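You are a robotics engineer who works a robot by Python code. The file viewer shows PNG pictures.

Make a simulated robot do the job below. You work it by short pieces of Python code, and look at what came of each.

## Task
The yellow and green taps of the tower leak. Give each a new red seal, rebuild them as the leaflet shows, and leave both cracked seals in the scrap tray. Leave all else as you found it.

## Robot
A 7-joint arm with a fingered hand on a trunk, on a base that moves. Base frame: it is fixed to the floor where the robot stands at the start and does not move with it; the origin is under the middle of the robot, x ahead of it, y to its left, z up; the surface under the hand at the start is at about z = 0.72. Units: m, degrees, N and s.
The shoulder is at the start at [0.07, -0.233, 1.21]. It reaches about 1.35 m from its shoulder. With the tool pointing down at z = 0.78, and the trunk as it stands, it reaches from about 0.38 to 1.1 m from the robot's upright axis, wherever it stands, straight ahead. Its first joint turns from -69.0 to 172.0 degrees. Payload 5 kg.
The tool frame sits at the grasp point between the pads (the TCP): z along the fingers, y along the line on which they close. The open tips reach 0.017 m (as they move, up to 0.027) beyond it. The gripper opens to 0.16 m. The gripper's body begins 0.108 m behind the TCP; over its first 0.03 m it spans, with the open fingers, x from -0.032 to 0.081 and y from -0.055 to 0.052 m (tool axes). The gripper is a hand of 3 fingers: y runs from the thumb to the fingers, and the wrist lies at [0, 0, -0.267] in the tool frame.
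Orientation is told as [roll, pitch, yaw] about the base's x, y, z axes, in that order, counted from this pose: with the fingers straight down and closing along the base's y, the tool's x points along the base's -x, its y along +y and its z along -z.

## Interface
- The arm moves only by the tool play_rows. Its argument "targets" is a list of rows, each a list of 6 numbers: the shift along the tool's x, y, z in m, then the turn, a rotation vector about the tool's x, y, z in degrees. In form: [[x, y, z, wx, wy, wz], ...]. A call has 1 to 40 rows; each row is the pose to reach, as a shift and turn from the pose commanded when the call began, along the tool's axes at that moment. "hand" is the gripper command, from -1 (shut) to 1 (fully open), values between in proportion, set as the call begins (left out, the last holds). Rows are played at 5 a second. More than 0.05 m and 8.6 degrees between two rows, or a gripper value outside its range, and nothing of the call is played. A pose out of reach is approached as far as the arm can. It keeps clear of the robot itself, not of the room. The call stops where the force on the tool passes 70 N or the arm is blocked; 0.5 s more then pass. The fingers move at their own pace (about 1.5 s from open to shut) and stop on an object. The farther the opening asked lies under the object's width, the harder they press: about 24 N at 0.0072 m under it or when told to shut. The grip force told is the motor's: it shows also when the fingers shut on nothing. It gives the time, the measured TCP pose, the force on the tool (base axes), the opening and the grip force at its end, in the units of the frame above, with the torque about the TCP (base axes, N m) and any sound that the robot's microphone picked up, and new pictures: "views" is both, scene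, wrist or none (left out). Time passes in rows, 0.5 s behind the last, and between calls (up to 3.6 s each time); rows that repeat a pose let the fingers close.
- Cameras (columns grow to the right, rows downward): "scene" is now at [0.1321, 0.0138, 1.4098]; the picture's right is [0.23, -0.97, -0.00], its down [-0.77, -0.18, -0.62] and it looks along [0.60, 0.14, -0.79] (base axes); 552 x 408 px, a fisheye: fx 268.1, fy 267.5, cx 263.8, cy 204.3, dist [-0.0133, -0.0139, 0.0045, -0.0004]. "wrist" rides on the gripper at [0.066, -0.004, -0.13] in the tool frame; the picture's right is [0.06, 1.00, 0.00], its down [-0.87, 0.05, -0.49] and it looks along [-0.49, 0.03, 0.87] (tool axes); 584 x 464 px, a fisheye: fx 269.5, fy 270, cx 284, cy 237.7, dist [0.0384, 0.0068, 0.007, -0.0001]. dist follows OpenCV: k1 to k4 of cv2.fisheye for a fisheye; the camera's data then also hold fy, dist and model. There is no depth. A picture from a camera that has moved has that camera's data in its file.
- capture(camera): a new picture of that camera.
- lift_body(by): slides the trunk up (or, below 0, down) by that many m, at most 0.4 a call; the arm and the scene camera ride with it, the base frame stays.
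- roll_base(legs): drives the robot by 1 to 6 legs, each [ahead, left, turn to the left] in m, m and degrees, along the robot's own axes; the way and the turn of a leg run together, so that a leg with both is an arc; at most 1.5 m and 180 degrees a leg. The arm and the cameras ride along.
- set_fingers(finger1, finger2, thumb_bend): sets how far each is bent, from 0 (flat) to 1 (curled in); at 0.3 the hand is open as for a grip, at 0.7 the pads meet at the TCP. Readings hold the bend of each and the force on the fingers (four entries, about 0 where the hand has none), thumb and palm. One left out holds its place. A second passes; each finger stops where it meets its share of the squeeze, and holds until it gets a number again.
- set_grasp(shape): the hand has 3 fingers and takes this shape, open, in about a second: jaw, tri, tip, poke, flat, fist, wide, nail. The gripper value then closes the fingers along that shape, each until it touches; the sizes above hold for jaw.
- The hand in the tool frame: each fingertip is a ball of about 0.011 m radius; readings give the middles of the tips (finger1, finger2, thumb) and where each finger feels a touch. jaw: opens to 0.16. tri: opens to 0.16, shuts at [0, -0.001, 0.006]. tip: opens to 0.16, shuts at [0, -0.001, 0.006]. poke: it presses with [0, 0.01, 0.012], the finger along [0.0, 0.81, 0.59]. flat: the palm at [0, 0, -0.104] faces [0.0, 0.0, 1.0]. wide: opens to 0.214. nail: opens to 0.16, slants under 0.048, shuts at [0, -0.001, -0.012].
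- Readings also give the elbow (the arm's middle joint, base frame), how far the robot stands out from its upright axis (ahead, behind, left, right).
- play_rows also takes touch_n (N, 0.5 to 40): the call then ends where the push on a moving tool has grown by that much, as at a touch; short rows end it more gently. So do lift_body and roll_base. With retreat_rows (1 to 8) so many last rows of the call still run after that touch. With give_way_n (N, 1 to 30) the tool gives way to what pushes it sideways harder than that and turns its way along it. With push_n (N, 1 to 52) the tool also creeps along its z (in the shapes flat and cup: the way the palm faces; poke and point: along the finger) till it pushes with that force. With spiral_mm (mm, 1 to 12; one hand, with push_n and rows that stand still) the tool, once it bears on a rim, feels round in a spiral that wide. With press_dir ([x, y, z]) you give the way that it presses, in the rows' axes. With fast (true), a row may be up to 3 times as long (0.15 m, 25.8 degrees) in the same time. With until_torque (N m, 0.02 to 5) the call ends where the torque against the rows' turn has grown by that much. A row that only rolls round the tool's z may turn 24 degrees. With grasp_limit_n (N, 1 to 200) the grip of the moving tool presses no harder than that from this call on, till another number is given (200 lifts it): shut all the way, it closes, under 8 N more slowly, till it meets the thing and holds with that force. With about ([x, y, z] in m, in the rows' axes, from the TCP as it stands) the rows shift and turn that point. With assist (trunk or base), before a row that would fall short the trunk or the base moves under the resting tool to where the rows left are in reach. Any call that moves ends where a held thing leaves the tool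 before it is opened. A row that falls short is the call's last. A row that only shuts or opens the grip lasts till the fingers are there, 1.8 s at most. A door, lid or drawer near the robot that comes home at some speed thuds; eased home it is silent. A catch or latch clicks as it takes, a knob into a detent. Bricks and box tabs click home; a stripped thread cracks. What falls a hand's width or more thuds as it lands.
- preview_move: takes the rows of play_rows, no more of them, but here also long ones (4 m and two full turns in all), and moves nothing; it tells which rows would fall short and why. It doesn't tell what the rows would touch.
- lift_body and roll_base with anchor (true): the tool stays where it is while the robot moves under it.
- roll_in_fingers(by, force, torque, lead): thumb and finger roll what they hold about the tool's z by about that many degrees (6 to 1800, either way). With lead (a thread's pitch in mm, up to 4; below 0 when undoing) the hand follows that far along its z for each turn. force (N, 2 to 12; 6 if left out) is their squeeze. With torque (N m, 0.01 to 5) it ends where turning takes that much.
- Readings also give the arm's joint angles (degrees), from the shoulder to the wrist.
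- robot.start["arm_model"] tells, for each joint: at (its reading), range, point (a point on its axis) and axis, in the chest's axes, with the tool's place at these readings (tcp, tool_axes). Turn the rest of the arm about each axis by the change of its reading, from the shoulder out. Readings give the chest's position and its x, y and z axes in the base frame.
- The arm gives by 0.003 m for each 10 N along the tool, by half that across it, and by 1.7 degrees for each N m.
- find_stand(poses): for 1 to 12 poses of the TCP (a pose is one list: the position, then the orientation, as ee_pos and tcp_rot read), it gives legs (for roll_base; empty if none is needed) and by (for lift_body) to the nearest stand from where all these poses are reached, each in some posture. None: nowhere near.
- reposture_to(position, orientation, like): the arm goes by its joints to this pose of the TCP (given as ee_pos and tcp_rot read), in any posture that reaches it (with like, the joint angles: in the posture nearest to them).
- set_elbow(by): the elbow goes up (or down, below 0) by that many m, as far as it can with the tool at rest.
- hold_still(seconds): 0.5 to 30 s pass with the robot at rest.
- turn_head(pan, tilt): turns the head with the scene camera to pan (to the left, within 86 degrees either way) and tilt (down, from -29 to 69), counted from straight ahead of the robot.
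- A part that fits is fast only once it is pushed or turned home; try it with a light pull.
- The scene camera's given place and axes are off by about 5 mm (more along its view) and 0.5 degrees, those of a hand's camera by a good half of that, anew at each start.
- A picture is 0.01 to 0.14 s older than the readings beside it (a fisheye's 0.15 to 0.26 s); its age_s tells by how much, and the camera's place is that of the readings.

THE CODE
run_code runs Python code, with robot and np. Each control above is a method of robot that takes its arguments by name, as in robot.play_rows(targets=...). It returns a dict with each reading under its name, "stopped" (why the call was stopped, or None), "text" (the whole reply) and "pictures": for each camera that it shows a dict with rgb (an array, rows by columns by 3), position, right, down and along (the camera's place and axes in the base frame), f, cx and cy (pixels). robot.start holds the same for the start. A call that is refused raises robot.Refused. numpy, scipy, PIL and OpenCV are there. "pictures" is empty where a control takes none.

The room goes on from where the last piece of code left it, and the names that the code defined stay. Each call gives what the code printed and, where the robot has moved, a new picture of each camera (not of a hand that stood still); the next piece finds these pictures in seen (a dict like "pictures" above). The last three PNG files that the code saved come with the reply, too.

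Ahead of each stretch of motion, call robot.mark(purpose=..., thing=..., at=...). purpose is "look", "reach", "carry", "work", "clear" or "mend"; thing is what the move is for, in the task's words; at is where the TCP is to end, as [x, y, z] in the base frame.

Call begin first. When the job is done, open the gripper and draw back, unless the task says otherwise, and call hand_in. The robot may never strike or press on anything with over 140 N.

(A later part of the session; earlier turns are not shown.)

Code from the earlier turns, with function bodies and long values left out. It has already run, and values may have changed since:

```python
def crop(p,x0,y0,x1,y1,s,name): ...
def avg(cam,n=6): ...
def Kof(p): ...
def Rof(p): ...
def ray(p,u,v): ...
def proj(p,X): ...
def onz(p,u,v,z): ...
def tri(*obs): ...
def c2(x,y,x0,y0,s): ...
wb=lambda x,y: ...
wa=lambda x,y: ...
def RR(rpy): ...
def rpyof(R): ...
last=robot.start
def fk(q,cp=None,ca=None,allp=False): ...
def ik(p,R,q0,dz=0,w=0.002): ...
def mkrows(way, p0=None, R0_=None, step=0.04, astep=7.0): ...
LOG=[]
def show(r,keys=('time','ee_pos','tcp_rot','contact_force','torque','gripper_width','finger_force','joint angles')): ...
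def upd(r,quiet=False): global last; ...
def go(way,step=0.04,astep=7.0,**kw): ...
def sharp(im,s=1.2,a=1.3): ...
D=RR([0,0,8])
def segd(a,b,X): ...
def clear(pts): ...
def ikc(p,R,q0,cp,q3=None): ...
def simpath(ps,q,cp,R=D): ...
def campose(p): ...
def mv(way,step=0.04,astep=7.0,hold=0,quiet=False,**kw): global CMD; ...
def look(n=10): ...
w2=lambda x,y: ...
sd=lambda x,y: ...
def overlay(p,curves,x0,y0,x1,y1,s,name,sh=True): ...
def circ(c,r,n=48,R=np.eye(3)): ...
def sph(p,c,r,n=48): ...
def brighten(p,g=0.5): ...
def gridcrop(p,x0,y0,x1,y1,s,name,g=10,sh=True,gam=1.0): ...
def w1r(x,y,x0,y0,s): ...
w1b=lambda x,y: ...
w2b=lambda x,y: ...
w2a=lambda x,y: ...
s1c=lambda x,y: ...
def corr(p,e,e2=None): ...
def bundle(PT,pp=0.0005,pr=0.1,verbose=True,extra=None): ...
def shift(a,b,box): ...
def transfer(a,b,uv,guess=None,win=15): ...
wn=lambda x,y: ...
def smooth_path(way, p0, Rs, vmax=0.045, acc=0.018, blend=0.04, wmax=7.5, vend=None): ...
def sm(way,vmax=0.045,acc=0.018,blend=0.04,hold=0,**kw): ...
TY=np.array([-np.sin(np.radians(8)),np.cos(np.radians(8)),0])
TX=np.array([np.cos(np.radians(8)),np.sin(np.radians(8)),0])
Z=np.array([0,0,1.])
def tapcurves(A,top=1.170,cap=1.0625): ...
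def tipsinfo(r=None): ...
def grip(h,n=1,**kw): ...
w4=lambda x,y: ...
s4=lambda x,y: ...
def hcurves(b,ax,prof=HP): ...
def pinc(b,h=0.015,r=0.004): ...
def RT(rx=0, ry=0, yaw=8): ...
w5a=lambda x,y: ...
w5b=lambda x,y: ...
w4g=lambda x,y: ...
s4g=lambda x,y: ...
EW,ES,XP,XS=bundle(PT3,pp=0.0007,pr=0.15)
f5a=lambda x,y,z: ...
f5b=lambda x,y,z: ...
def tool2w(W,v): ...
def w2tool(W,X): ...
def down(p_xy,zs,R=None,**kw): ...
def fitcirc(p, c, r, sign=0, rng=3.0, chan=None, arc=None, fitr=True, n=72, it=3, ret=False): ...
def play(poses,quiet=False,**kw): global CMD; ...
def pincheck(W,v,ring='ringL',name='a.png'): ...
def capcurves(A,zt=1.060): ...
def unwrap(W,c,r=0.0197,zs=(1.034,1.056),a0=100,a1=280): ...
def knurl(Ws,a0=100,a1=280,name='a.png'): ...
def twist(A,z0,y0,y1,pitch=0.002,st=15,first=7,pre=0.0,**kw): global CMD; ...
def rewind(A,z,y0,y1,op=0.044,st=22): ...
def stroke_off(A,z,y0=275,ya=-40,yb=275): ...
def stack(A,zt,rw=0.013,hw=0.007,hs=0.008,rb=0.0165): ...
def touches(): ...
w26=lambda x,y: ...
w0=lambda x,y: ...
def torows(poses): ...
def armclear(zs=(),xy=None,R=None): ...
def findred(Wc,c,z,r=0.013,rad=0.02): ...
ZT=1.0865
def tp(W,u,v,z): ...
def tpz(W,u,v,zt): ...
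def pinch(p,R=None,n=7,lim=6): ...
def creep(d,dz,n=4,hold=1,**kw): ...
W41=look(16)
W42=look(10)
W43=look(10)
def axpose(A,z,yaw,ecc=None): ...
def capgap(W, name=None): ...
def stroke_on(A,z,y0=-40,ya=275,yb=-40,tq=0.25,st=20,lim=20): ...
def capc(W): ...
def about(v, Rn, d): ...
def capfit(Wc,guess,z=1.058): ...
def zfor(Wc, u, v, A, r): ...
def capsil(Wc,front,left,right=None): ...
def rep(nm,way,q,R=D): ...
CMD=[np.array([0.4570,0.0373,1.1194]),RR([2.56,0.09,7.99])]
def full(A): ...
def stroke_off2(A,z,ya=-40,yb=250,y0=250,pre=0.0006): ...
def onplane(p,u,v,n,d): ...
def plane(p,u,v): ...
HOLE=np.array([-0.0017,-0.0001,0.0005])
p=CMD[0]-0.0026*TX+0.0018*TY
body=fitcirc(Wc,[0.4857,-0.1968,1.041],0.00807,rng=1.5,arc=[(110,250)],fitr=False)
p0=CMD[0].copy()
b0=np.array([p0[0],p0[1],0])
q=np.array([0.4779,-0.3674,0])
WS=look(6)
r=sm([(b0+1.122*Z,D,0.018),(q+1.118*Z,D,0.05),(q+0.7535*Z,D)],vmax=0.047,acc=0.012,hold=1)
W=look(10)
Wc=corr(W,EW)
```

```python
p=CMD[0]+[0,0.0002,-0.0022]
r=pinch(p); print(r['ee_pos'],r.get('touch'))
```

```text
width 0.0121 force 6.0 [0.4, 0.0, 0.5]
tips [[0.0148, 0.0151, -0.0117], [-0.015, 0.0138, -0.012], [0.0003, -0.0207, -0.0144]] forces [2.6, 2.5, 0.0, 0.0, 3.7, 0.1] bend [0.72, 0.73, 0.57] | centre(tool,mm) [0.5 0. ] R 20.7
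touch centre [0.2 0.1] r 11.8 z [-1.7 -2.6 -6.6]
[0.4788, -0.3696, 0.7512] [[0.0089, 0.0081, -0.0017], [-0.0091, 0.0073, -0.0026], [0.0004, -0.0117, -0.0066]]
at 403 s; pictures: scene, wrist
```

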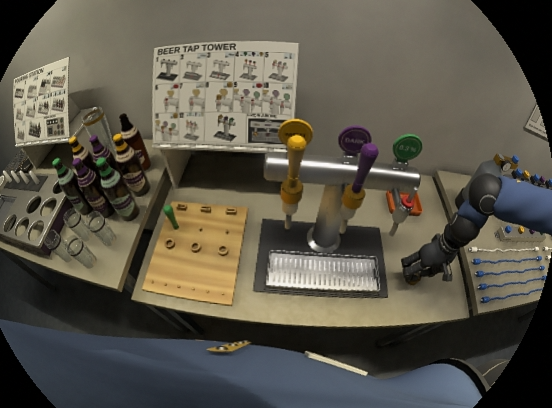

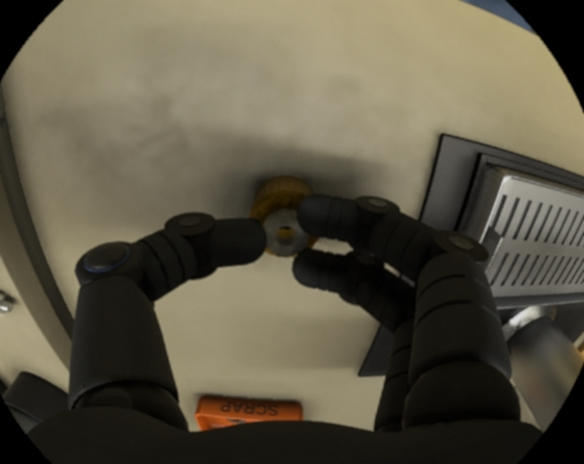

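```python
p0=CMD[0].copy(); b0=np.array([p0[0],p0[1],0]); g=np.array([0.4845,-0.1972,0])
robot.mark(purpose="carry",thing="ring of the green tap",at=[g[0],g[1],1.049])
ps=[(p0+dz*Z,D) for dz in (0.003,0.011)]
ps+=smooth_path([(b0+1.125*Z,D,0.05),(g+1.128*Z,D,0.02),(g+1.096*Z,D)],ps[-1][0],D,vmax=0.047,acc=0.011); ps+=[ps[-1]]
r=play(ps); touches()
W=look(16); Wc=corr(W,EW); gridcrop(W,250,165,325,265,9,'a.png',gam=0.6)
```

```text
stopped: None time=407.0 | ee_pos=[0.4859, -0.1997, 1.0969] | tcp_rot=[0.0, -0.1, 8.2] | contact_force=[-0.6, -1.0, 0.3] | torque=[-0.01, 0.02, 0.03] | gripper_width=0.0108 | finger_force=6.9 | joint angles=[145.0, 43.4, -118.6, 140.0, -68.2, 33.2, 84.9]
   >> touch: [[0.0093, 0.0081, -0.0014], [-0.0091, 0.0071, -0.0029], [0.0014, -0.0116, -0.0033]]
   >> joints allow a turn about the tool's z of: [80.0, -250.0]
   cmd [ 0.4845 -0.1972  1.096 ] elbow [0.3333, -0.5965, 1.5562] rows 20
touch centre [0.5 0.2] r 11.8 z [-1.4 -2.9 -3.3]
cam-tcp [ 0.4858 -0.1994  1.0945] [-0.14 -0.28  7.98]
at 407 s; pictures: scene, wrist, a.png
```

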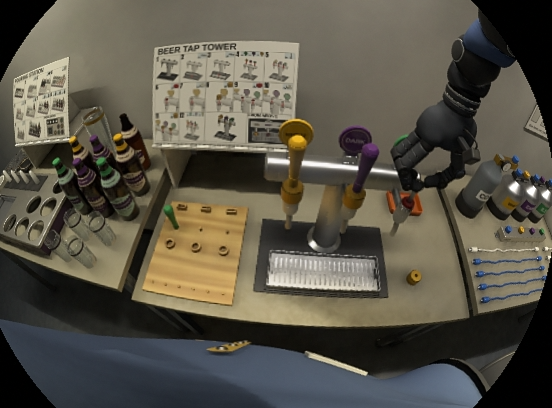

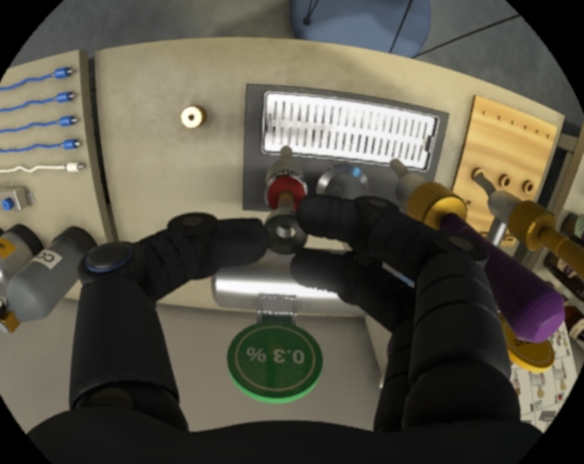

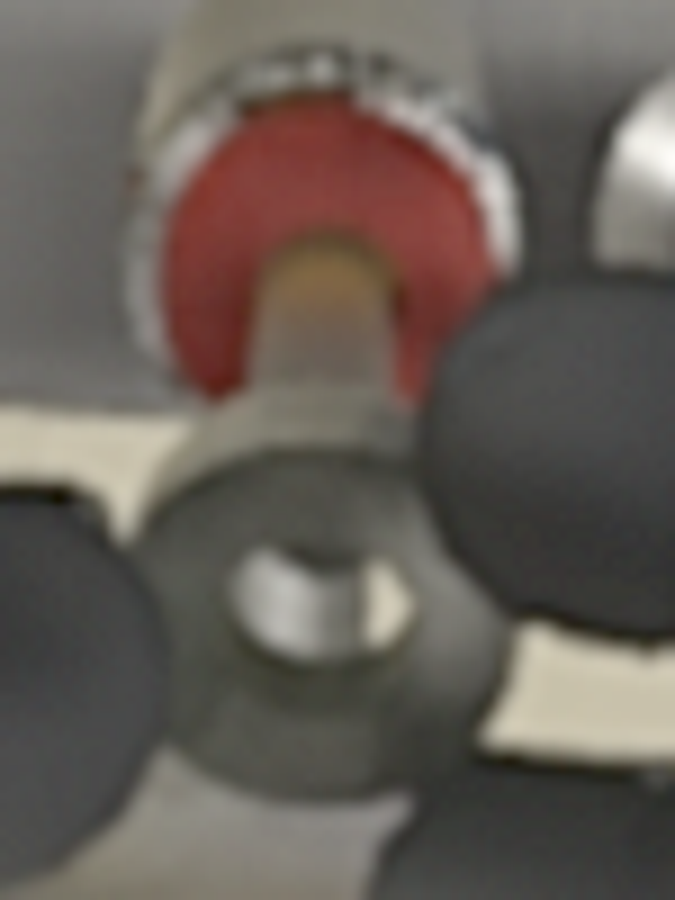

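```python
hb=fitcirc(Wc,tool2w(W,[-0.001,0.001,0.0005]),0.0056,rng=1.2,chan=[0,1,0],sign=-1,arc=[(-70,70)],fitr=False); hv=w2tool(W,hb[0]); print('hole bottom',hv*1000,hb[2])
tv=w2tool(W,onz(Wc,*c2(322,571,250,165,9),ZT-0.0008)-0.0043*TX); print('tip',tv*1000)
d=W['R']@np.r_[(tv-hv)[:2],0]; print('need',d*1000)
if np.linalg.norm(d)<0.0016:
    r=down(CMD[0]+0.6*d,[1.093,1.0895,1.086,1.083,1.079,1.074,1.069,1.064,1.059,1.055,1.052,1.050,1.048,1.046,1.044],touch_n=3); touches()
    W=look(10); gridcrop(W,225,175,355,295,7,'a.png',gam=0.55)
```

```text
hole bottom [-1.1231  1.1493  0.5002] 0.06717979943246272
tip [-0.8571  1.1535  8.8209]
need [-0.264  -0.0328 -0.0013]
stopped: stopped in row 14: the force on the tool changed by as much as was asked; the commanded pose now lies on the row's line, as far along as the tool got time=410.2 | ee_pos=[0.4859, -0.1985, 1.0498] | tcp_rot=[0.1, -0.1, 8.2] | contact_force=[0.4, -0.2, -0.9] | torque=[-0.01, -0.02, 0.01] | gripper_width=0.0102 | finger_force=6.6 | joint angles=[141.1, 43.1, -120.1, 141.7, -66.6, 27.5, 86.5]
   >> touch: [[0.009, 0.0081, -0.0013], [-0.0097, 0.0073, -0.003], [0.0007, -0.0105, -0.0037]]
   >> joints allow a turn about the tool's z of: [80.0, -250.0]
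   >> stopped in row 14: the force on the tool changed by as much as was asked; the commanded pose now lies on the row's line, as far along as the tool got
   cmd [ 0.4843 -0.1972  1.0498] elbow [0.3541, -0.5892, 1.5371] rows 15
touch centre [-0.1  1. ] r 11.5 z [-1.3 -3.  -3.7]
cam-tcp [ 0.486  -0.198   1.0495] [-0.13 -0.25  7.99]
at 410 s; pictures: scene, wrist, a.png
```

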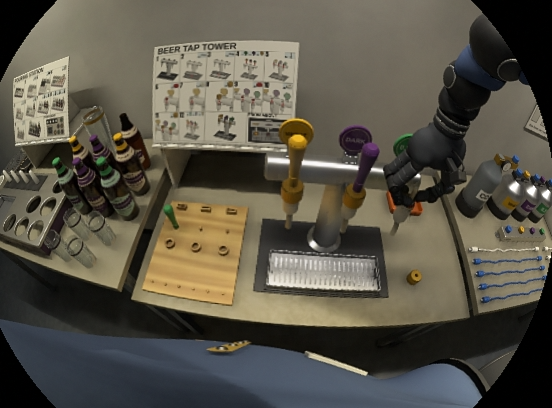

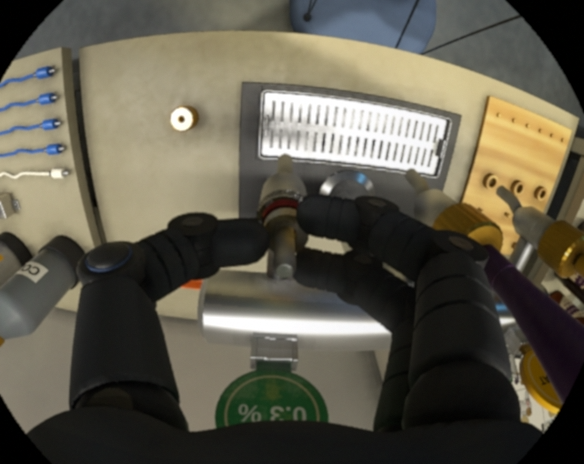

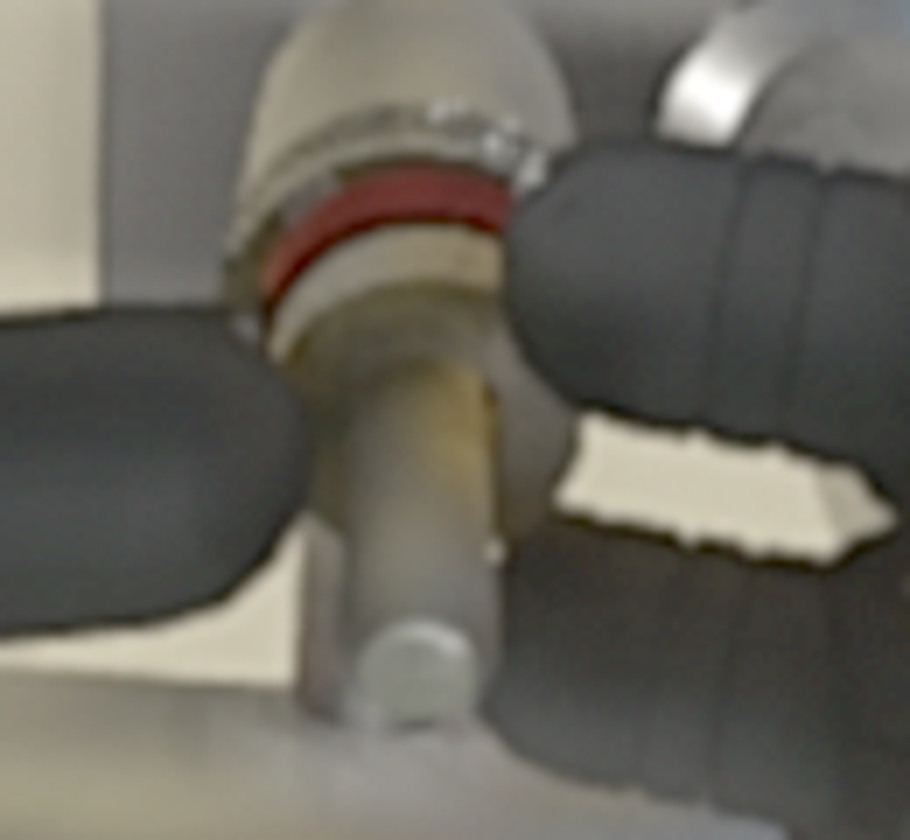

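```python
p0=CMD[0].copy(); b0=np.array([p0[0],p0[1],0]); q=np.array([0.4768,-0.3658,0])
robot.mark(purpose="clear",thing="ring of the green tap",at=[p0[0],p0[1],1.11])
r=play([(p0+0.0006*Z,D),(p0+0.002*Z,D)],hand=0.037/0.08-1,quiet=True); print(r['gripper_width'],r.get('touch'))
WS2=look(8); gridcrop(WS2,225,175,355,295,6,'b.png',gam=0.55)
RC=RT(0,0,130)
robot.mark(purpose="reach",thing="brass cap of the green tap",at=[q[0],q[1],0.7425])
r=sm([(b0+1.122*Z,D,0.018),(q+1.12*Z,RT(0,0,40),0.05),(q+0.82*Z,RT(0,0,122))],vmax=0.047,acc=0.013,quiet=True)
r=upd(robot.set_grasp(shape='jaw'),True)
W=look(8); Wc=corr(W,EW)
cc=fitcirc(Wc,[0.4784,-0.3666,0.752],0.0184,chan=[1,0,-1],sign=-1,fitr=True); print(cc,w2tool(W,cc[0])*1000,CMD[0],last['ee_pos'])
overlay(Wc,[circ(cc[0],cc[1])],220,130,360,290,5,'a.png')
S=avg('scene',12); gridcrop(S,380,170,440,235,12,'c.png',gam=0.6)
```

```text
0.0347 None
cam-tcp [ 0.4848 -0.1986  1.0517] [-0.12 -0.33  8.05]
cam-tcp [ 0.479  -0.3664  0.8195] [  0.05   0.08 122.13]
(array([ 0.4789, -0.3672,  0.752 ]), np.float64(0.018826002086358217), np.float64(0.20507448730146946)) [ 0.4603  0.4277 67.5108] [ 0.4768 -0.3658  0.82  ] [0.4782, -0.3664, 0.821]
at 417 s; pictures: scene, wrist, b.png, a.png, c.png
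```

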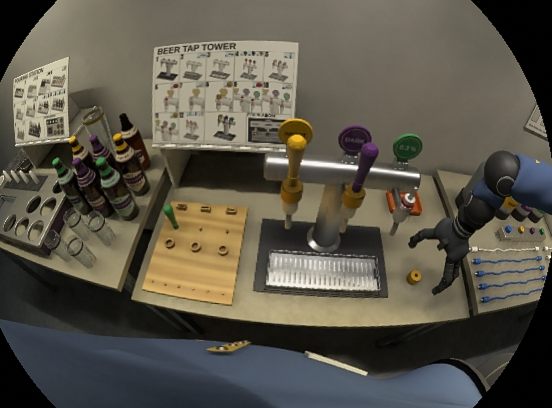

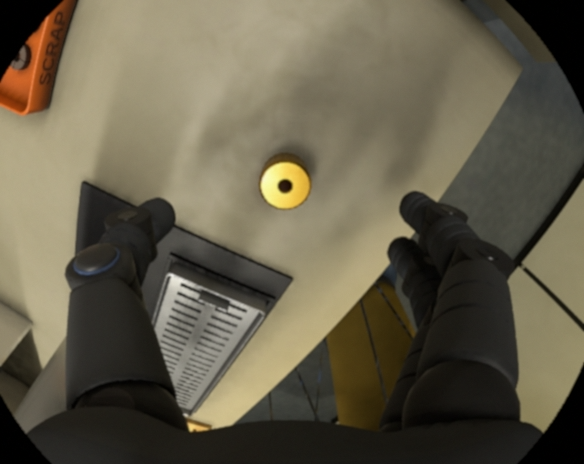

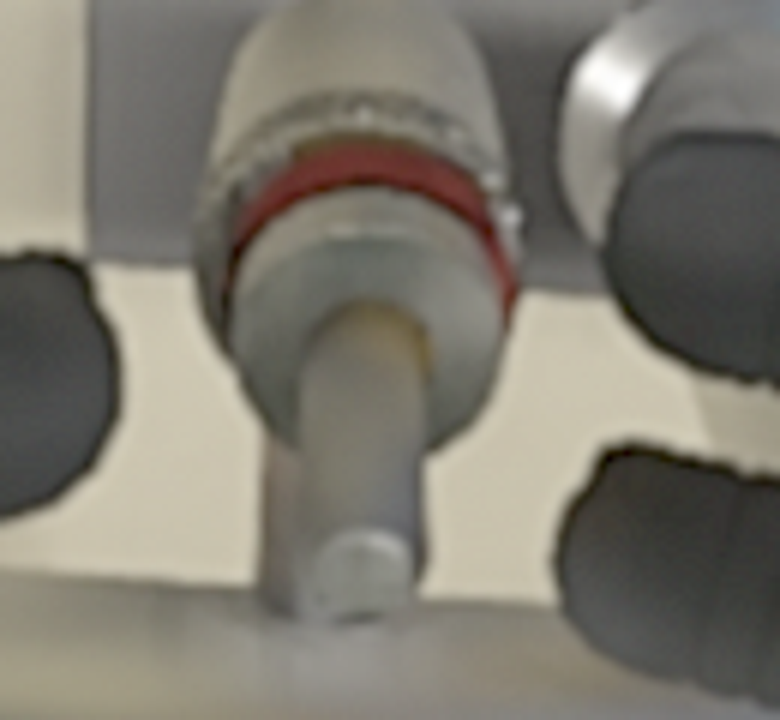

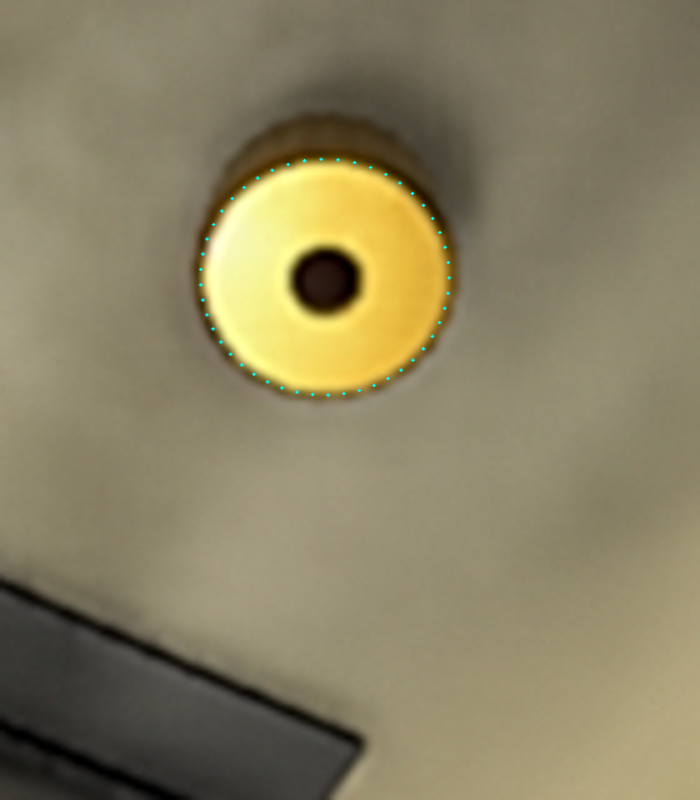

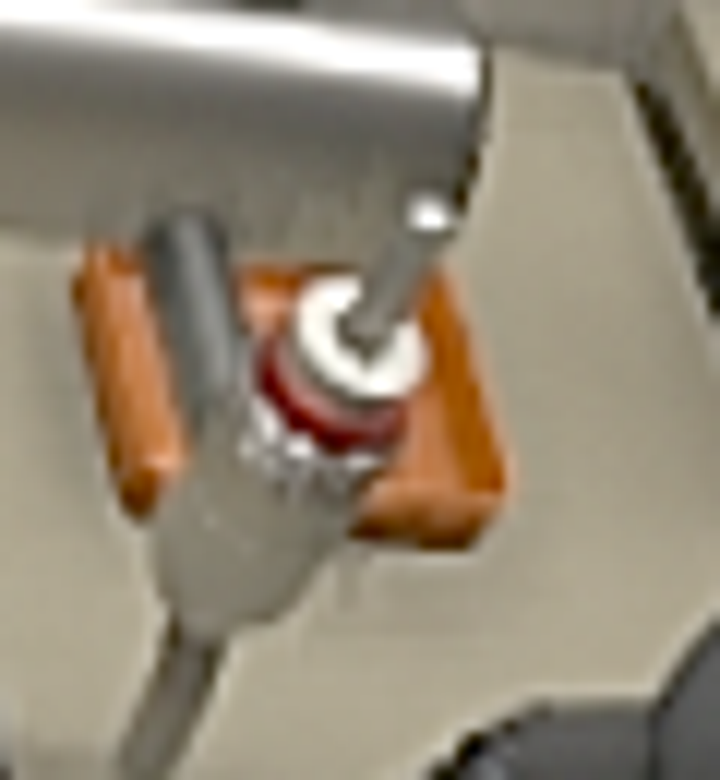

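```python
print([(r['gripper_width'],[t[2] for t in r['fingertips']]) for r in LOG if r.get('shape')=='jaw' and 0.045<r['gripper_width']<0.065][-4:])
p=CMD[0].copy(); RC=RT(0,0,130)
ps=[(np.array([p[0],p[1],z]),RT(0,0,y)) for z,y in [(0.815,123),(0.803,125),(0.786,127),(0.768,129),(0.755,130),(0.747,130),(0.7435,130),(0.7428,130)]]
r=play(ps,hand=0.054/0.08-1,grasp_limit_n=20); tipsinfo()
if not r['stopped'] and r['contact_force'][2]<3:
    r=play([(CMD[0]-0.0003*Z,CMD[1])]*4,hand=-1,grasp_limit_n=20); tipsinfo(); touches()
```

```text
[(0.0564, [0.006, 0.0064, 0.0056]), (0.0533, [0.0056, 0.0058, 0.0049]), (0.0533, [0.0056, 0.0058, 0.0049]), (0.0546, [0.006, 0.0061, 0.0053])]
stopped: None time=419.5 | ee_pos=[0.4785, -0.367, 0.7444] | tcp_rot=[0.3, 0.0, 130.1] | contact_force=[0.9, -0.5, 0.4] | torque=[0.01, 0.0, 0.01] | gripper_width=0.0576 | finger_force=4.7 | joint angles=[106.2, 64.7, -128.3, 135.9, -68.7, -11.8, -63.3]
   >> joints allow a turn about the tool's z of: [230.0, -110.0]
   cmd [ 0.4768 -0.3658  0.7428] elbow [0.3332, -0.7296, 1.2668] rows 8
tips [[0.0146, 0.0373, 0.0063], [-0.0153, 0.0373, 0.0062], [-0.0005, -0.0433, 0.0049]] forces [0.1, 0.0, 0.0, 0.0, 0.0, 0.0] bend [0.57, 0.57, 0.54] | centre(tool,mm) [-0.4 -1.6] R 41.7
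stopped: None time=421.2 | ee_pos=[0.4781, -0.3672, 0.7439] | tcp_rot=[0.3, 0.0, 130.1] | contact_force=[0.0, 0.1, -0.2] | torque=[0.01, 0.02, 0.05] | gripper_width=0.0314 | finger_force=14.2 | joint angles=[106.2, 64.7, -128.3, 135.9, -68.7, -11.9, -63.4]
   >> mean force: [0.26, 0.25, 0.02]
   >> touch: [[0.0119, 0.0184, 0.006], [-0.0105, 0.0181, 0.0065], [-0.0007, -0.0189, 0.0054]]
   >> joints allow a turn about the tool's z of: [230.0, -110.0]
   cmd [ 0.4768 -0.3658  0.7425] elbow [0.3306, -0.7287, 1.2672] rows 4
tips [[0.0148, 0.0258, 0.007], [-0.0155, 0.0256, 0.0057], [0.0002, -0.0284, 0.0046]] forces [7.5, 5.3, 0.0, 0.0, 13.0, 0.0] bend [0.62, 0.63, 0.61] | centre(tool,mm) [-0.2  0.8] R 29.2
touch centre [0.9 1.3] r 20.3 z [6.  6.5 5.4]
at 421 s; pictures: scene, wrist
```

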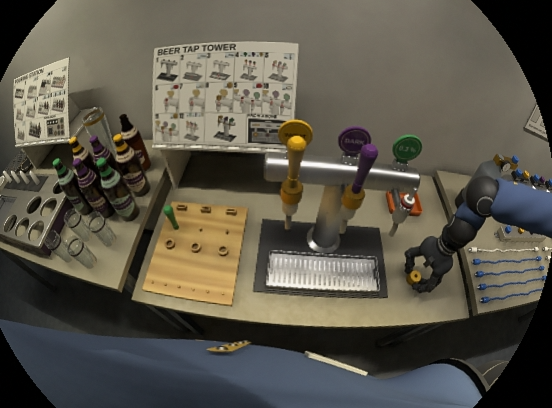

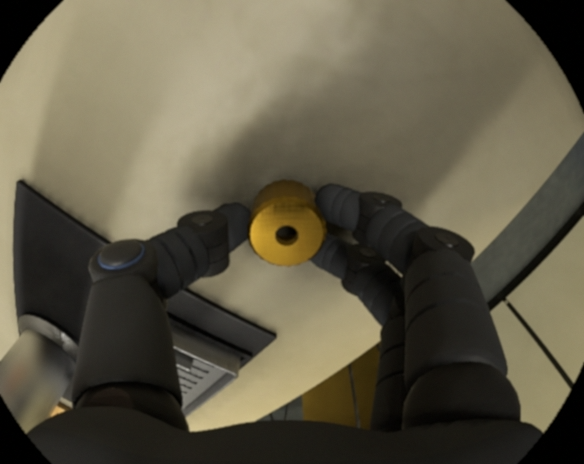

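```python
p0=CMD[0].copy(); b0=np.array([p0[0],p0[1],0]); AGc=np.array([0.4856,-0.1980,0])
g,Rg=axpose(AGc,1.089,250); g0=np.array([g[0],g[1],0])
robot.mark(purpose="carry",thing="brass cap of the green tap",at=[g[0],g[1],1.056])
way=[(b0+0.775*Z,RC,0.015),(b0+1.135*Z,RT(0,0,200),0.05),(g0+1.138*Z,RT(0,0,244),0.02),(g,Rg)]
r=sm(way,vmax=0.047,acc=0.011,hold=1); tipsinfo(); touches()
W=look(16); Wc=corr(W,EW); gridcrop(W,235,150,340,280,7,'a.png',gam=0.6)
gridcrop(W41,235,150,340,280,7,'b.png',gam=0.6)
```

```text
stopped: None time=425.9 | ee_pos=[0.4852, -0.1991, 1.0902] | tcp_rot=[0.4, 0.1, -109.8] | contact_force=[-0.1, 0.2, -2.0] | torque=[-0.02, 0.0, -0.01] | gripper_width=0.0316 | finger_force=19.6 | joint angles=[145.9, 42.7, -120.6, 140.3, -66.4, 32.4, -156.7]
   >> touch: [[0.0116, 0.0181, 0.0061], [-0.011, 0.0183, 0.0063], [-0.0012, -0.0187, 0.0052]]
   >> joints allow a turn about the tool's z of: [330.0, -10.0]
   cmd [ 0.4847 -0.198   1.089 ] elbow [0.3308, -0.5896, 1.565] rows 23
tips [[0.0147, 0.0248, 0.0065], [-0.0149, 0.0241, 0.0064], [-0.0002, -0.0282, 0.0038]] forces [10.8, 8.4, 0.1, 0.0, 18.2, 0.0] bend [0.63, 0.63, 0.61] | centre(tool,mm) [0.5 0.2] R 28.4
touch centre [0.2 1.5] r 20.2 z [6.1 6.3 5.2]
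cam-tcp [ 0.4853 -0.197   1.0892] [   0.3    -0.05 -109.98]
at 426 s; pictures: scene, wrist, a.png, b.png
```

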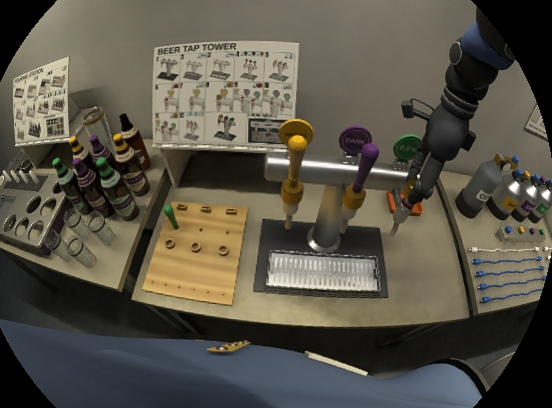

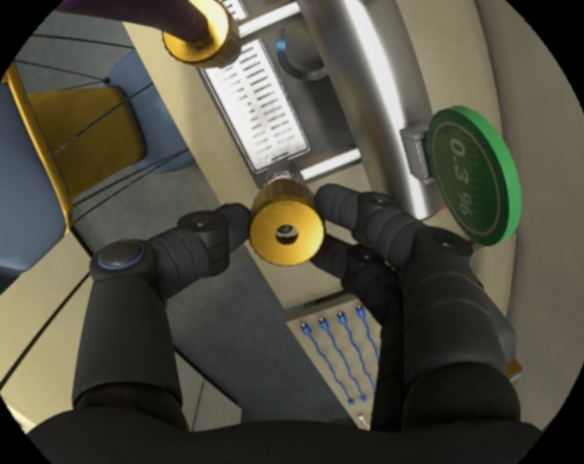

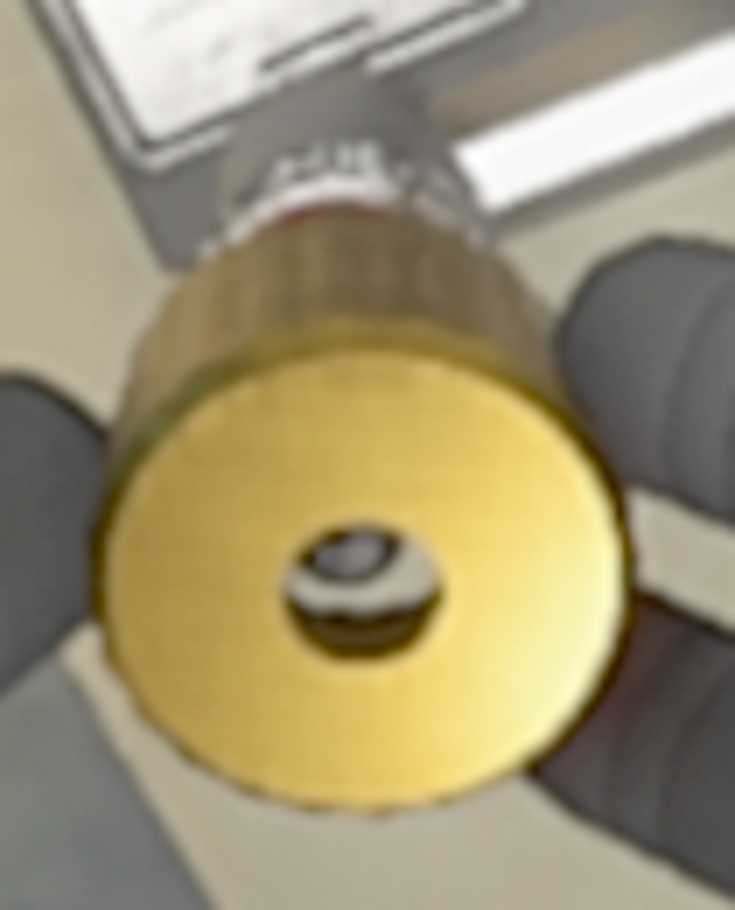

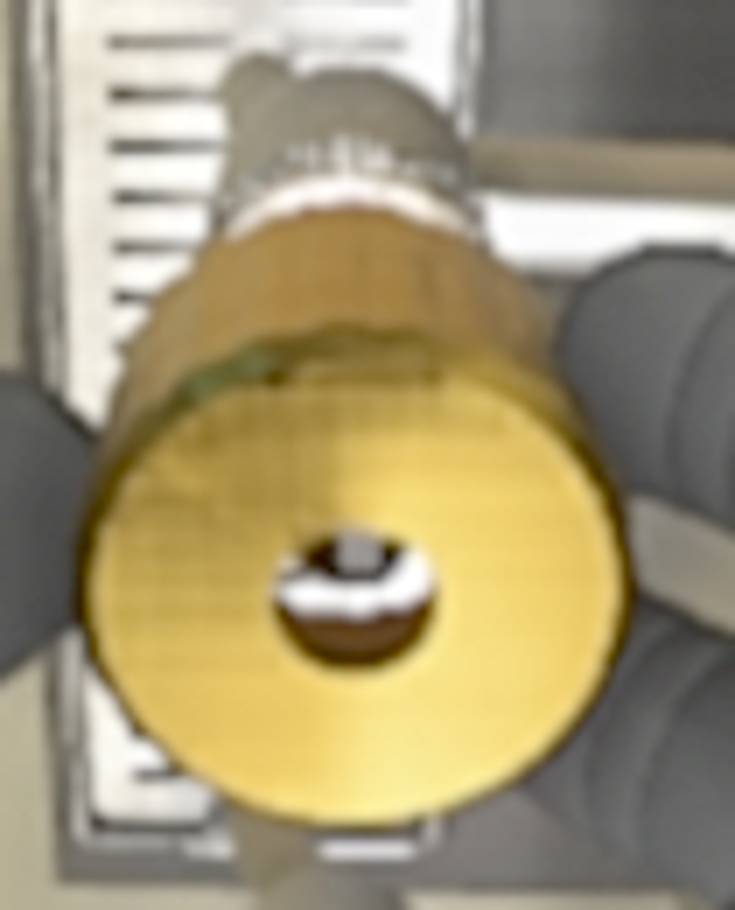

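```python
ct=fitcirc(Wc,tool2w(W,[0,0.001,-0.008]),0.0185,rng=1.5,chan=[1,0,-1],sign=-1,fitr=True); print('cap top',w2tool(W,ct[0])*1000,ct[1:])
W41c=corr(W41,EW); ct2=fitcirc(W41c,tool2w(W41,[0,0.001,-0.0095]),0.0185,rng=1.5,chan=[1,0,-1],sign=-1,fitr=True); print('cap top (yellow)',w2tool(W41,ct2[0])*1000,ct2[1:])
hv=tpz(W,*c2(362,592,235,150,7),-0.008); print('hole',hv*1000)
ex=W['R'][:,0]
tv=w2tool(W,onz(Wc,*c2(345,587,235,150,7),ZT-0.0008)+0.0043*ex); print('tip',tv*1000)
hv2=tpz(W41,*c2(356,600,235,150,7),-0.0095); tv2=w2tool(W41,onz(W41c,*c2(357,578,235,150,7),ZT-0.0008)+0.0043*W41['R'][:,0]); print('yellow hole',hv2*1000,'tip',tv2*1000)
sf=w2tool(W,onz(Wc,*c2(332,205,235,150,7),1.041)-0.0133*ex); print('seal',sf*1000)
bf=w2tool(W,onz(Wc,*c2(337,178,235,150,7),1.041)-0.0165*ex); print('body',bf*1000)
bf2=w2tool(W41,onz(W41c,*c2(350,173,235,150,7),1.041)-0.0165*W41['R'][:,0]); print('body yellow',bf2*1000)
cb=w2tool(W,onz(Wc,*c2(350,208,235,150,7),W['tcp'][2]-0.022)-0.0198*ex); print('cap bottom',cb*1000)
print(W41['tcp'],W43['tcp'],W41['R'].T@(W43['tcp']-W41['tcp'])*1000)
```

```text
cap top [-0.2069  1.3769 -7.9978] (np.float64(0.018699277234979647), np.float64(0.0845823759577523))
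cap top (yellow) [-0.2911  0.7273 -9.4977] (np.float64(0.018864114634625145), np.float64(0.10581448410942679))
hole [ 0.095   1.2035 -7.9939]
tip [-1.508   0.3563  3.4926]
yellow hole [ 0.2437  0.7525 -9.5046] tip [0.2067 1.1803 1.9048]
seal [-1.6894 -2.0251 48.1643]
body [-2.1522 -1.7153 48.1633]
body yellow [-1.1121 -0.54   46.5506]
cap bottom [-0.3623 -0.8638 21.9774]
[0.4539 0.0405 1.0876] [0.4552 0.0383 1.0533] [-2.2038  1.197  34.3291]
at 426 s; pictures: none, as the robot has not moved
```

```python
d=W['R']@np.array([-0.0016,-0.00085,0]); p=CMD[0]+[d[0],d[1],0]
r=down(p,[1.087,1.084,1.081,1.078,1.074,1.070,1.066,1.063,1.060,1.058,1.056,1.054,1.052],touch_n=4.5); tipsinfo(); touches()
W=look(12); Wc=corr(W,EW); gridcrop(W,235,150,340,290,6,'a.png',gam=0.6); gridcrop(W43,235,150,340,290,6,'b.png',gam=0.6)
```

```text
stopped: stopped in row 10: the force on the tool changed by as much as was asked; the commanded pose now lies on the row's line, as far along as the tool got time=428.4 | ee_pos=[0.4847, -0.2, 1.0634] | tcp_rot=[0.1, 0.0, -109.9] | contact_force=[-0.6, -0.9, 0.4] | torque=[0.02, 0.01, 0.01] | gripper_width=0.0315 | finger_force=20.1 | joint angles=[143.8, 42.7, -121.5, 141.4, -65.5, 29.3, -155.9]
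   >> touch: [[0.0119, 0.0178, 0.0059], [-0.0097, 0.0179, 0.0064], [-0.001, -0.0191, 0.0056]]
   >> joints allow a turn about the tool's z of: [320.0, -10.0]
   >> stopped in row 10: the force on the tool changed by as much as was asked; the commanded pose now lies on the row's line, as far along as the tool got
   cmd [ 0.4834 -0.1992  1.0634] elbow [0.3448, -0.5917, 1.5504] rows 13
tips [[0.0147, 0.0248, 0.0065], [-0.0149, 0.0241, 0.0064], [-0.0002, -0.0282, 0.0038]] forces [11.1, 9.2, 0.1, 0.1, 19.0, 0.0] bend [0.63, 0.63, 0.61] | centre(tool,mm) [0.5 0.2] R 28.4
touch centre [1.  0.9] r 20.1 z [5.9 6.4 5.6]
cam-tcp [ 0.4838 -0.2004  1.0621] [   0.17   -0.14 -110.08]
at 428 s; pictures: scene, wrist, a.png, b.png
```

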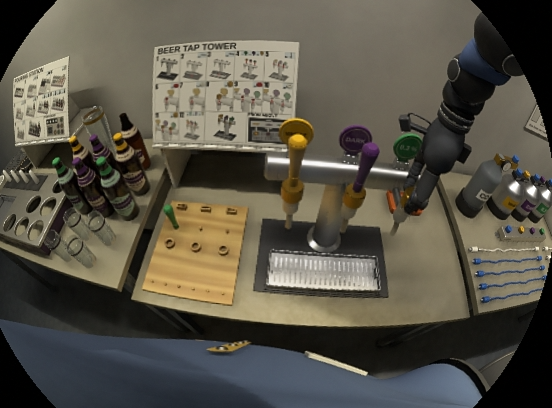

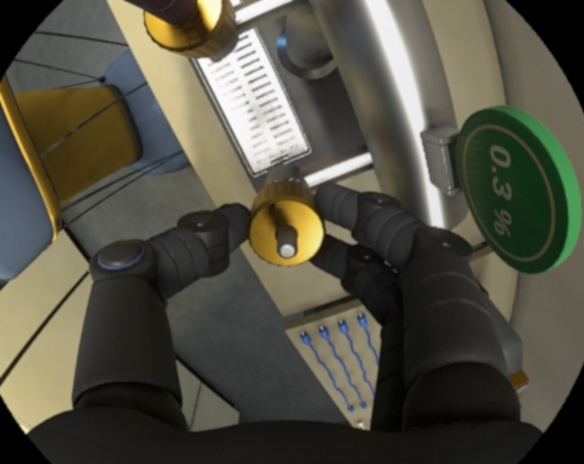

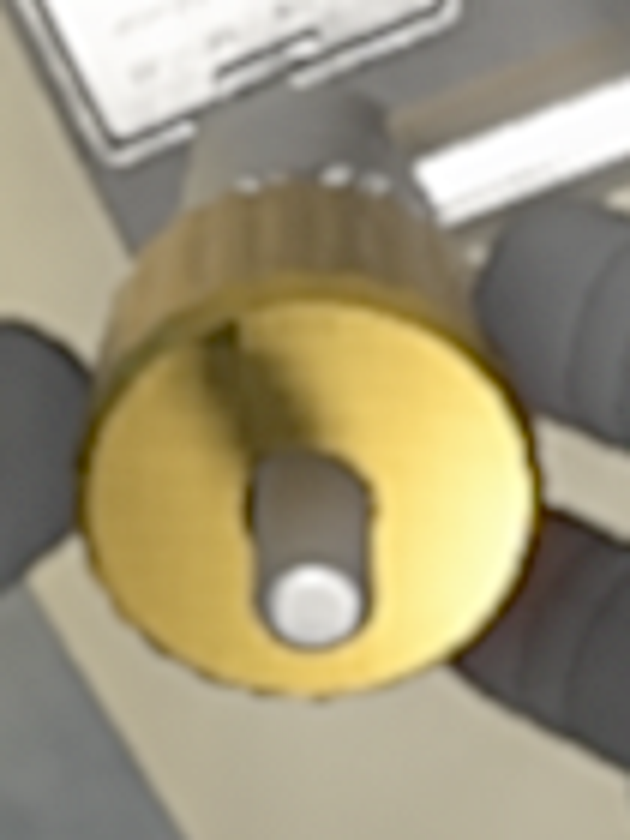

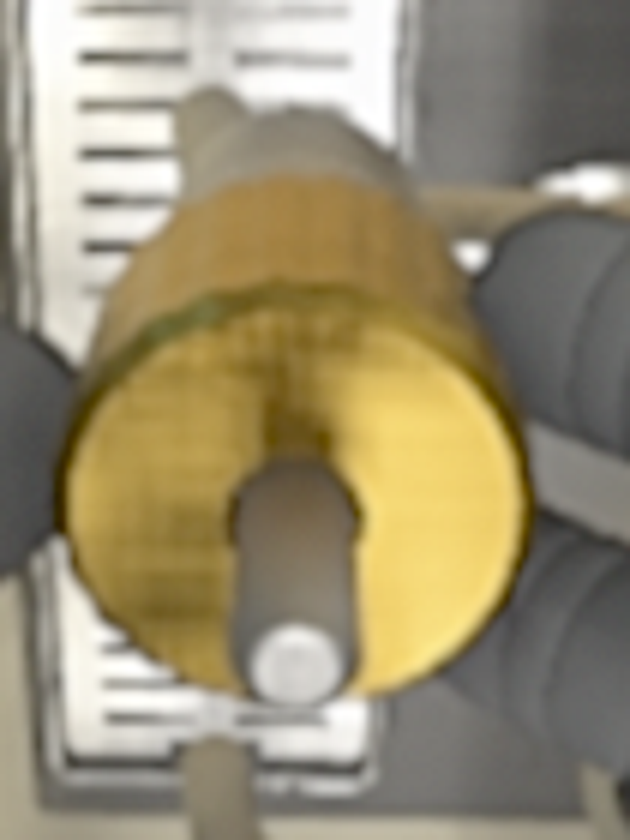

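```python
ex=W['R'][:,0]
tv=tp(W,*c2(313,603,235,150,6),ZT); print('tip',tv*1000)
ct=fitcirc(Wc,tool2w(W,[0,0.001,-0.008]),0.0185,rng=1.5,chan=[1,0,-1],sign=-1,fitr=True); print('cap top',w2tool(W,ct[0])*1000,ct[1:])
# landmarks fixed on the tower, compared with the pictures taken while the cap was still on its thread
print([ (r['time'],r['ee_pos'],r['tcp_rot'],r['contact_force']) for r in LOG if 290<r['time']<323 and abs(r['tcp_rot'][2]+110)<2])
old=[r for r in LOG if 290<r['time']<323 and abs(r['tcp_rot'][2]+110)<2]
print([list(r['pictures'].keys()) for r in old])
Ycap=tp(W43,*c2(295,662,235,150,6),ZT); print('yellow seated: tip',Ycap*1000)
W43c=corr(W43,EW); c43=fitcirc(W43c,tool2w(W43,[0,0.001,-0.0095]),0.0185,rng=1.5,chan=[1,0,-1],sign=-1,fitr=True); print('yellow cap top',w2tool(W43,c43[0])*1000)
gridcrop(W,245,150,335,215,10,'a.png',gam=0.6); gridcrop(W42,245,150,335,215,10,'b.png',gam=0.6); gridcrop(W42,235,150,340,290,6,'c.png',gam=0.6)
print(W42['cmd'],W43['cmd'],W42['R'].T@(W43['cmd']-W42['cmd'])*1000)
```

```text
tip [  0.9307   1.2274 -24.4288]
cap top [-0.3045  1.1978 -7.9987] (np.float64(0.018735396171396808), np.float64(0.09700715382655106))
[(292.6, [0.4862, -0.1999, 1.0525], [0.1, 0.1, -109.6], [-1.0, -2.6, -2.2]), (302.3, [0.4856, -0.2002, 1.0527], [0.1, -0.2, -109.8], [-1.9, -4.3, 0.3]), (312.3, [0.4853, -0.1999, 1.0544], [-0.2, -0.2, -109.5], [-3.1, -0.3, -0.4])]
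[[], [], []]
yellow seated: tip [  1.4791  -0.1573 -33.2314]
yellow cap top [-0.4606 -0.0254 -9.4969]
[0.4546 0.0384 1.058 ] [0.4557 0.0381 1.0547] [-0.38    1.0771  3.2993]
at 428 s; pictures: a.png, b.png, c.png
```

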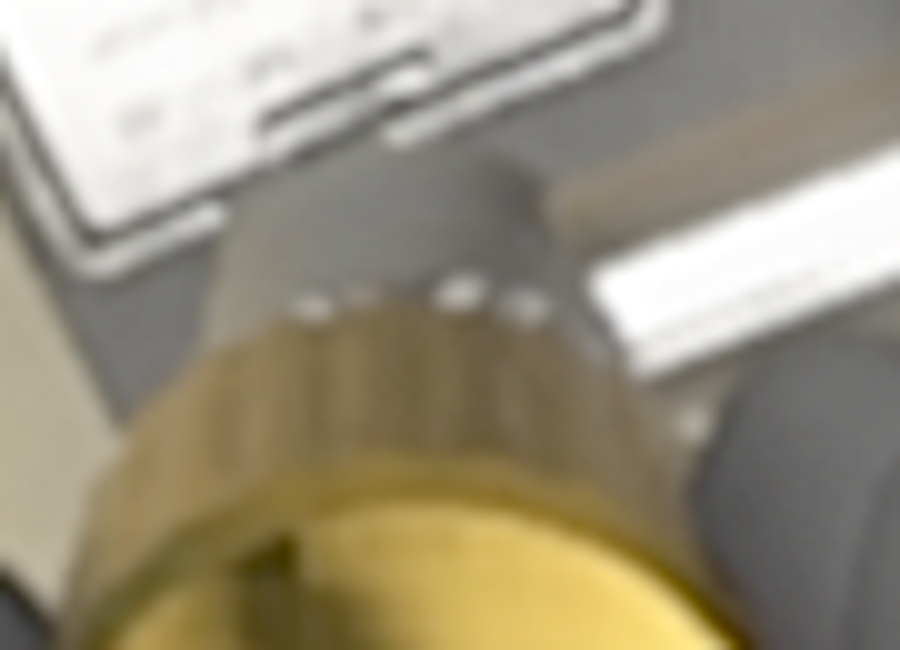

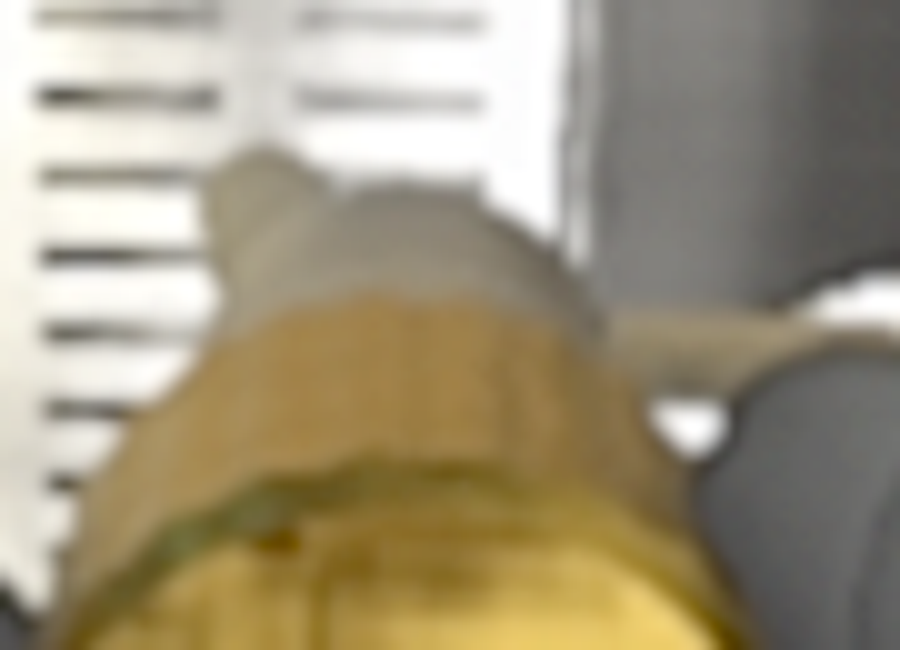

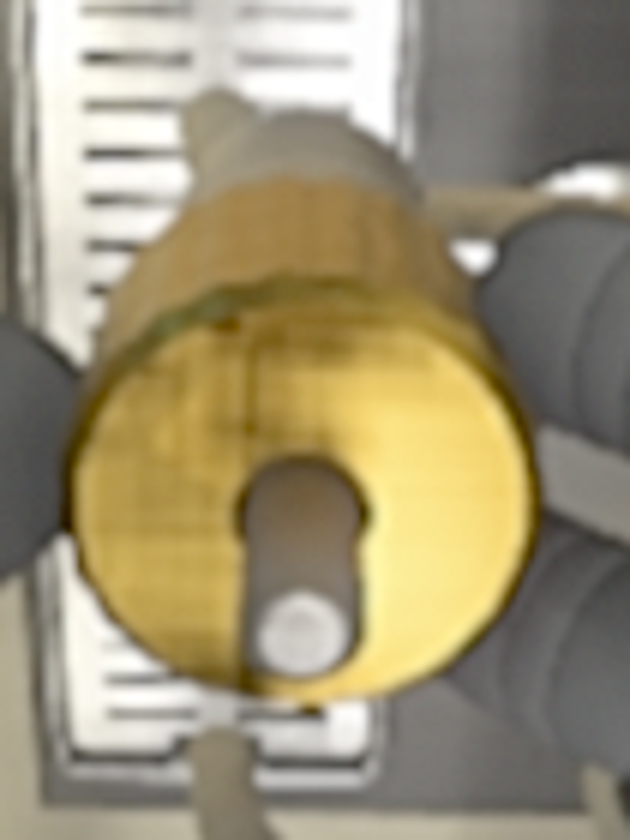

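```python
d=W['R']@np.array([0.0006,0.0012,0]); p=CMD[0]+[d[0],d[1],0]
r=play([(CMD[0]+0.6*np.array([d[0],d[1],0]),CMD[1])]+[(np.array([p[0],p[1],z]),CMD[1]) for z in [1.063,1.0615,1.060,1.0585,1.057,1.0555,1.054,1.0525]],touch_n=5); tipsinfo(); touches()
W=look(12); Wc=corr(W,EW); gridcrop(W,235,150,340,290,6,'a.png',gam=0.6)
```

```text
stopped: stopped in row 5: the force on the tool changed by as much as was asked; the commanded pose now lies on the row's line, as far along as the tool got time=430.0 | ee_pos=[0.4851, -0.2013, 1.0635] | tcp_rot=[0.1, 0.0, -109.9] | contact_force=[0.4, -1.0, 1.6] | torque=[0.0, 0.0, -0.03] | gripper_width=0.0315 | finger_force=19.9 | joint angles=[143.6, 42.8, -121.5, 141.3, -65.6, 29.2, -156.0]
   >> touch: [[0.012, 0.0175, 0.0054], [-0.0094, 0.0183, 0.0062], [-0.0014, -0.0187, 0.0045]]
   >> joints allow a turn about the tool's z of: [320.0, -10.0]
   >> stopped in row 5: the force on the tool changed by as much as was asked; the commanded pose now lies on the row's line, as far along as the tool got
   cmd [ 0.4846 -0.1991  1.0631] elbow [0.344, -0.5912, 1.549] rows 9
tips [[0.0149, 0.0249, 0.0063], [-0.0149, 0.0241, 0.0064], [-0.0002, -0.0282, 0.0038]] forces [12.6, 8.7, 0.0, 0.1, 18.9, 0.1] bend [0.63, 0.63, 0.61] | centre(tool,mm) [0.7 0.3] R 28.5
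touch centre [0.7 1.1] r 19.9 z [5.4 6.2 4.5]
cam-tcp [ 0.4855 -0.2     1.0619] [   0.07   -0.01 -110.04]
at 430 s; pictures: scene, wrist, a.png
```

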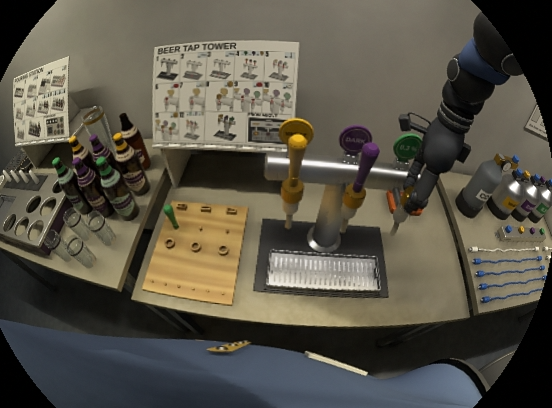

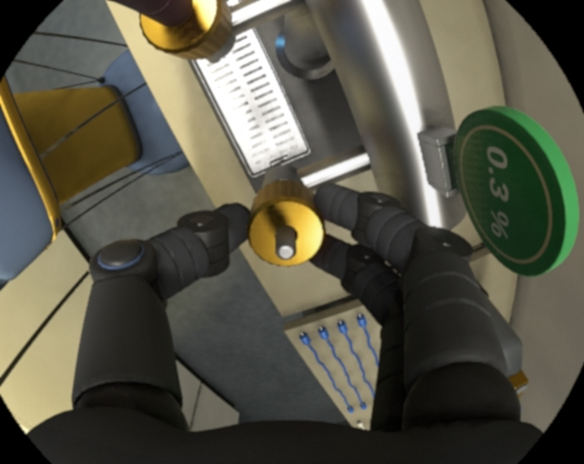

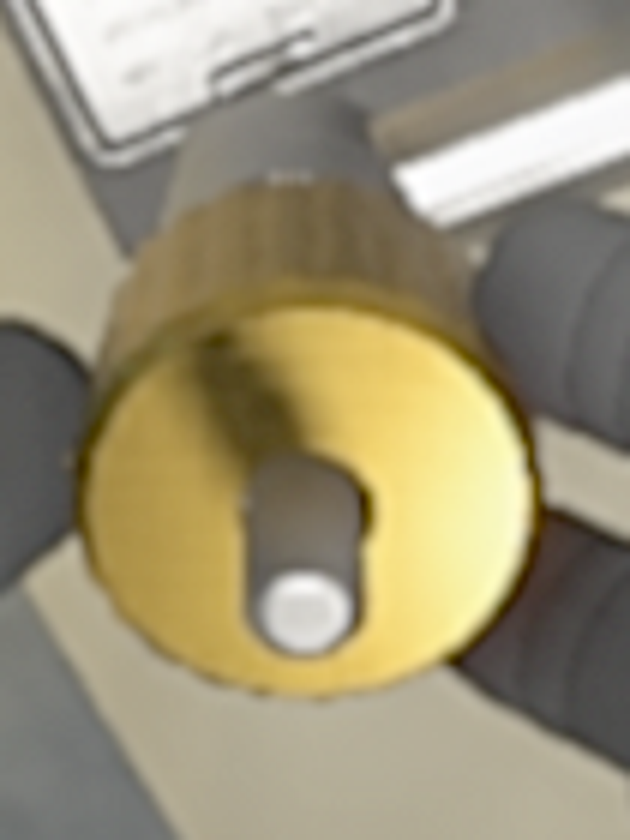

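```python
d=W['R']@np.array([0.0002,-0.0005,0]); p=CMD[0]+[d[0],d[1],0]
r=play([(p,CMD[1])],quiet=True)
r=play([(CMD[0],CMD[1])]*3,push_n=7,spiral_mm=2.5,press_dir=[0,0,1]); tipsinfo(); touches(); print(r['text'][:500])
W=look(12); Wc=corr(W,EW); gridcrop(W,235,150,340,290,6,'a.png',gam=0.6)
```

```text
stopped: None time=447.0 | ee_pos=[0.4851, -0.1991, 1.0568] | tcp_rot=[-0.3, -0.2, -110.0] | contact_force=[-3.3, -2.0, 3.5] | torque=[-0.02, -0.05, -0.01] | gripper_width=0.0327 | finger_force=19.8 | joint angles=[141.0, 43.2, -119.2, 141.2, -67.4, 28.8, -155.9]
   >> mean force: [0.07, 0.28, 3.52]
   >> touch: [[0.0124, 0.0181, 0.0058], [-0.0109, 0.0181, 0.0056], [-0.0011, -0.0183, 0.0045]]
   >> joints allow a turn about the tool's z of: [330.0, -10.0]
   >> the tool went since the first touch: [-0.0001, 0.0012, -0.005]
   cmd [ 0.4851 -0.1991  1.0568] elbow [0.3551, -0.5937, 1.5352] rows 3
tips [[0.0149, 0.0249, 0.0063], [-0.0149, 0.0241, 0.0064], [-0.0002, -0.0282, 0.0038]] forces [11.1, 9.6, 0.1, 0.0, 20.1, 0.0] bend [0.63, 0.63, 0.61] | centre(tool,mm) [0.7 0.3] R 28.5
touch centre [0.8 1.7] r 20.1 z [5.8 5.6 4.5]
time: 447.0
ee_pos: [0.4851, -0.1991, 1.0568]
tcp_rot: [-0.3, -0.2, -110.0]
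contact_force: [-3.3, -2.0, 3.5]
mean force: [0.07, 0.28, 3.52]
torque: [-0.02, -0.05, -0.01]
gripper_width: 0.0327
finger_force: 19.8
shape: jaw
bend: [0.63, 0.63, 0.61]
finger forces: [11.1, 9.6, 0.1, 0.0, 20.1, 0.0]
fingertips: [[0.0149, 0.0249, 0.0063], [-0.0149, 0.0241, 0.0064], [-0.0002, -0.0282, 0.0038]]
touch: [[0.0124, 0.0181, 0.0058], [-0.0109, 0.0181, 0.0056], [-0.0011, -0.0183, 0.0045]]
joint angles: [141.0, 
cam-tcp [ 0.4841 -0.1985  1.0553] [  -0.4    -0.31 -109.89]
at 447 s; pictures: scene, wrist, a.png
```

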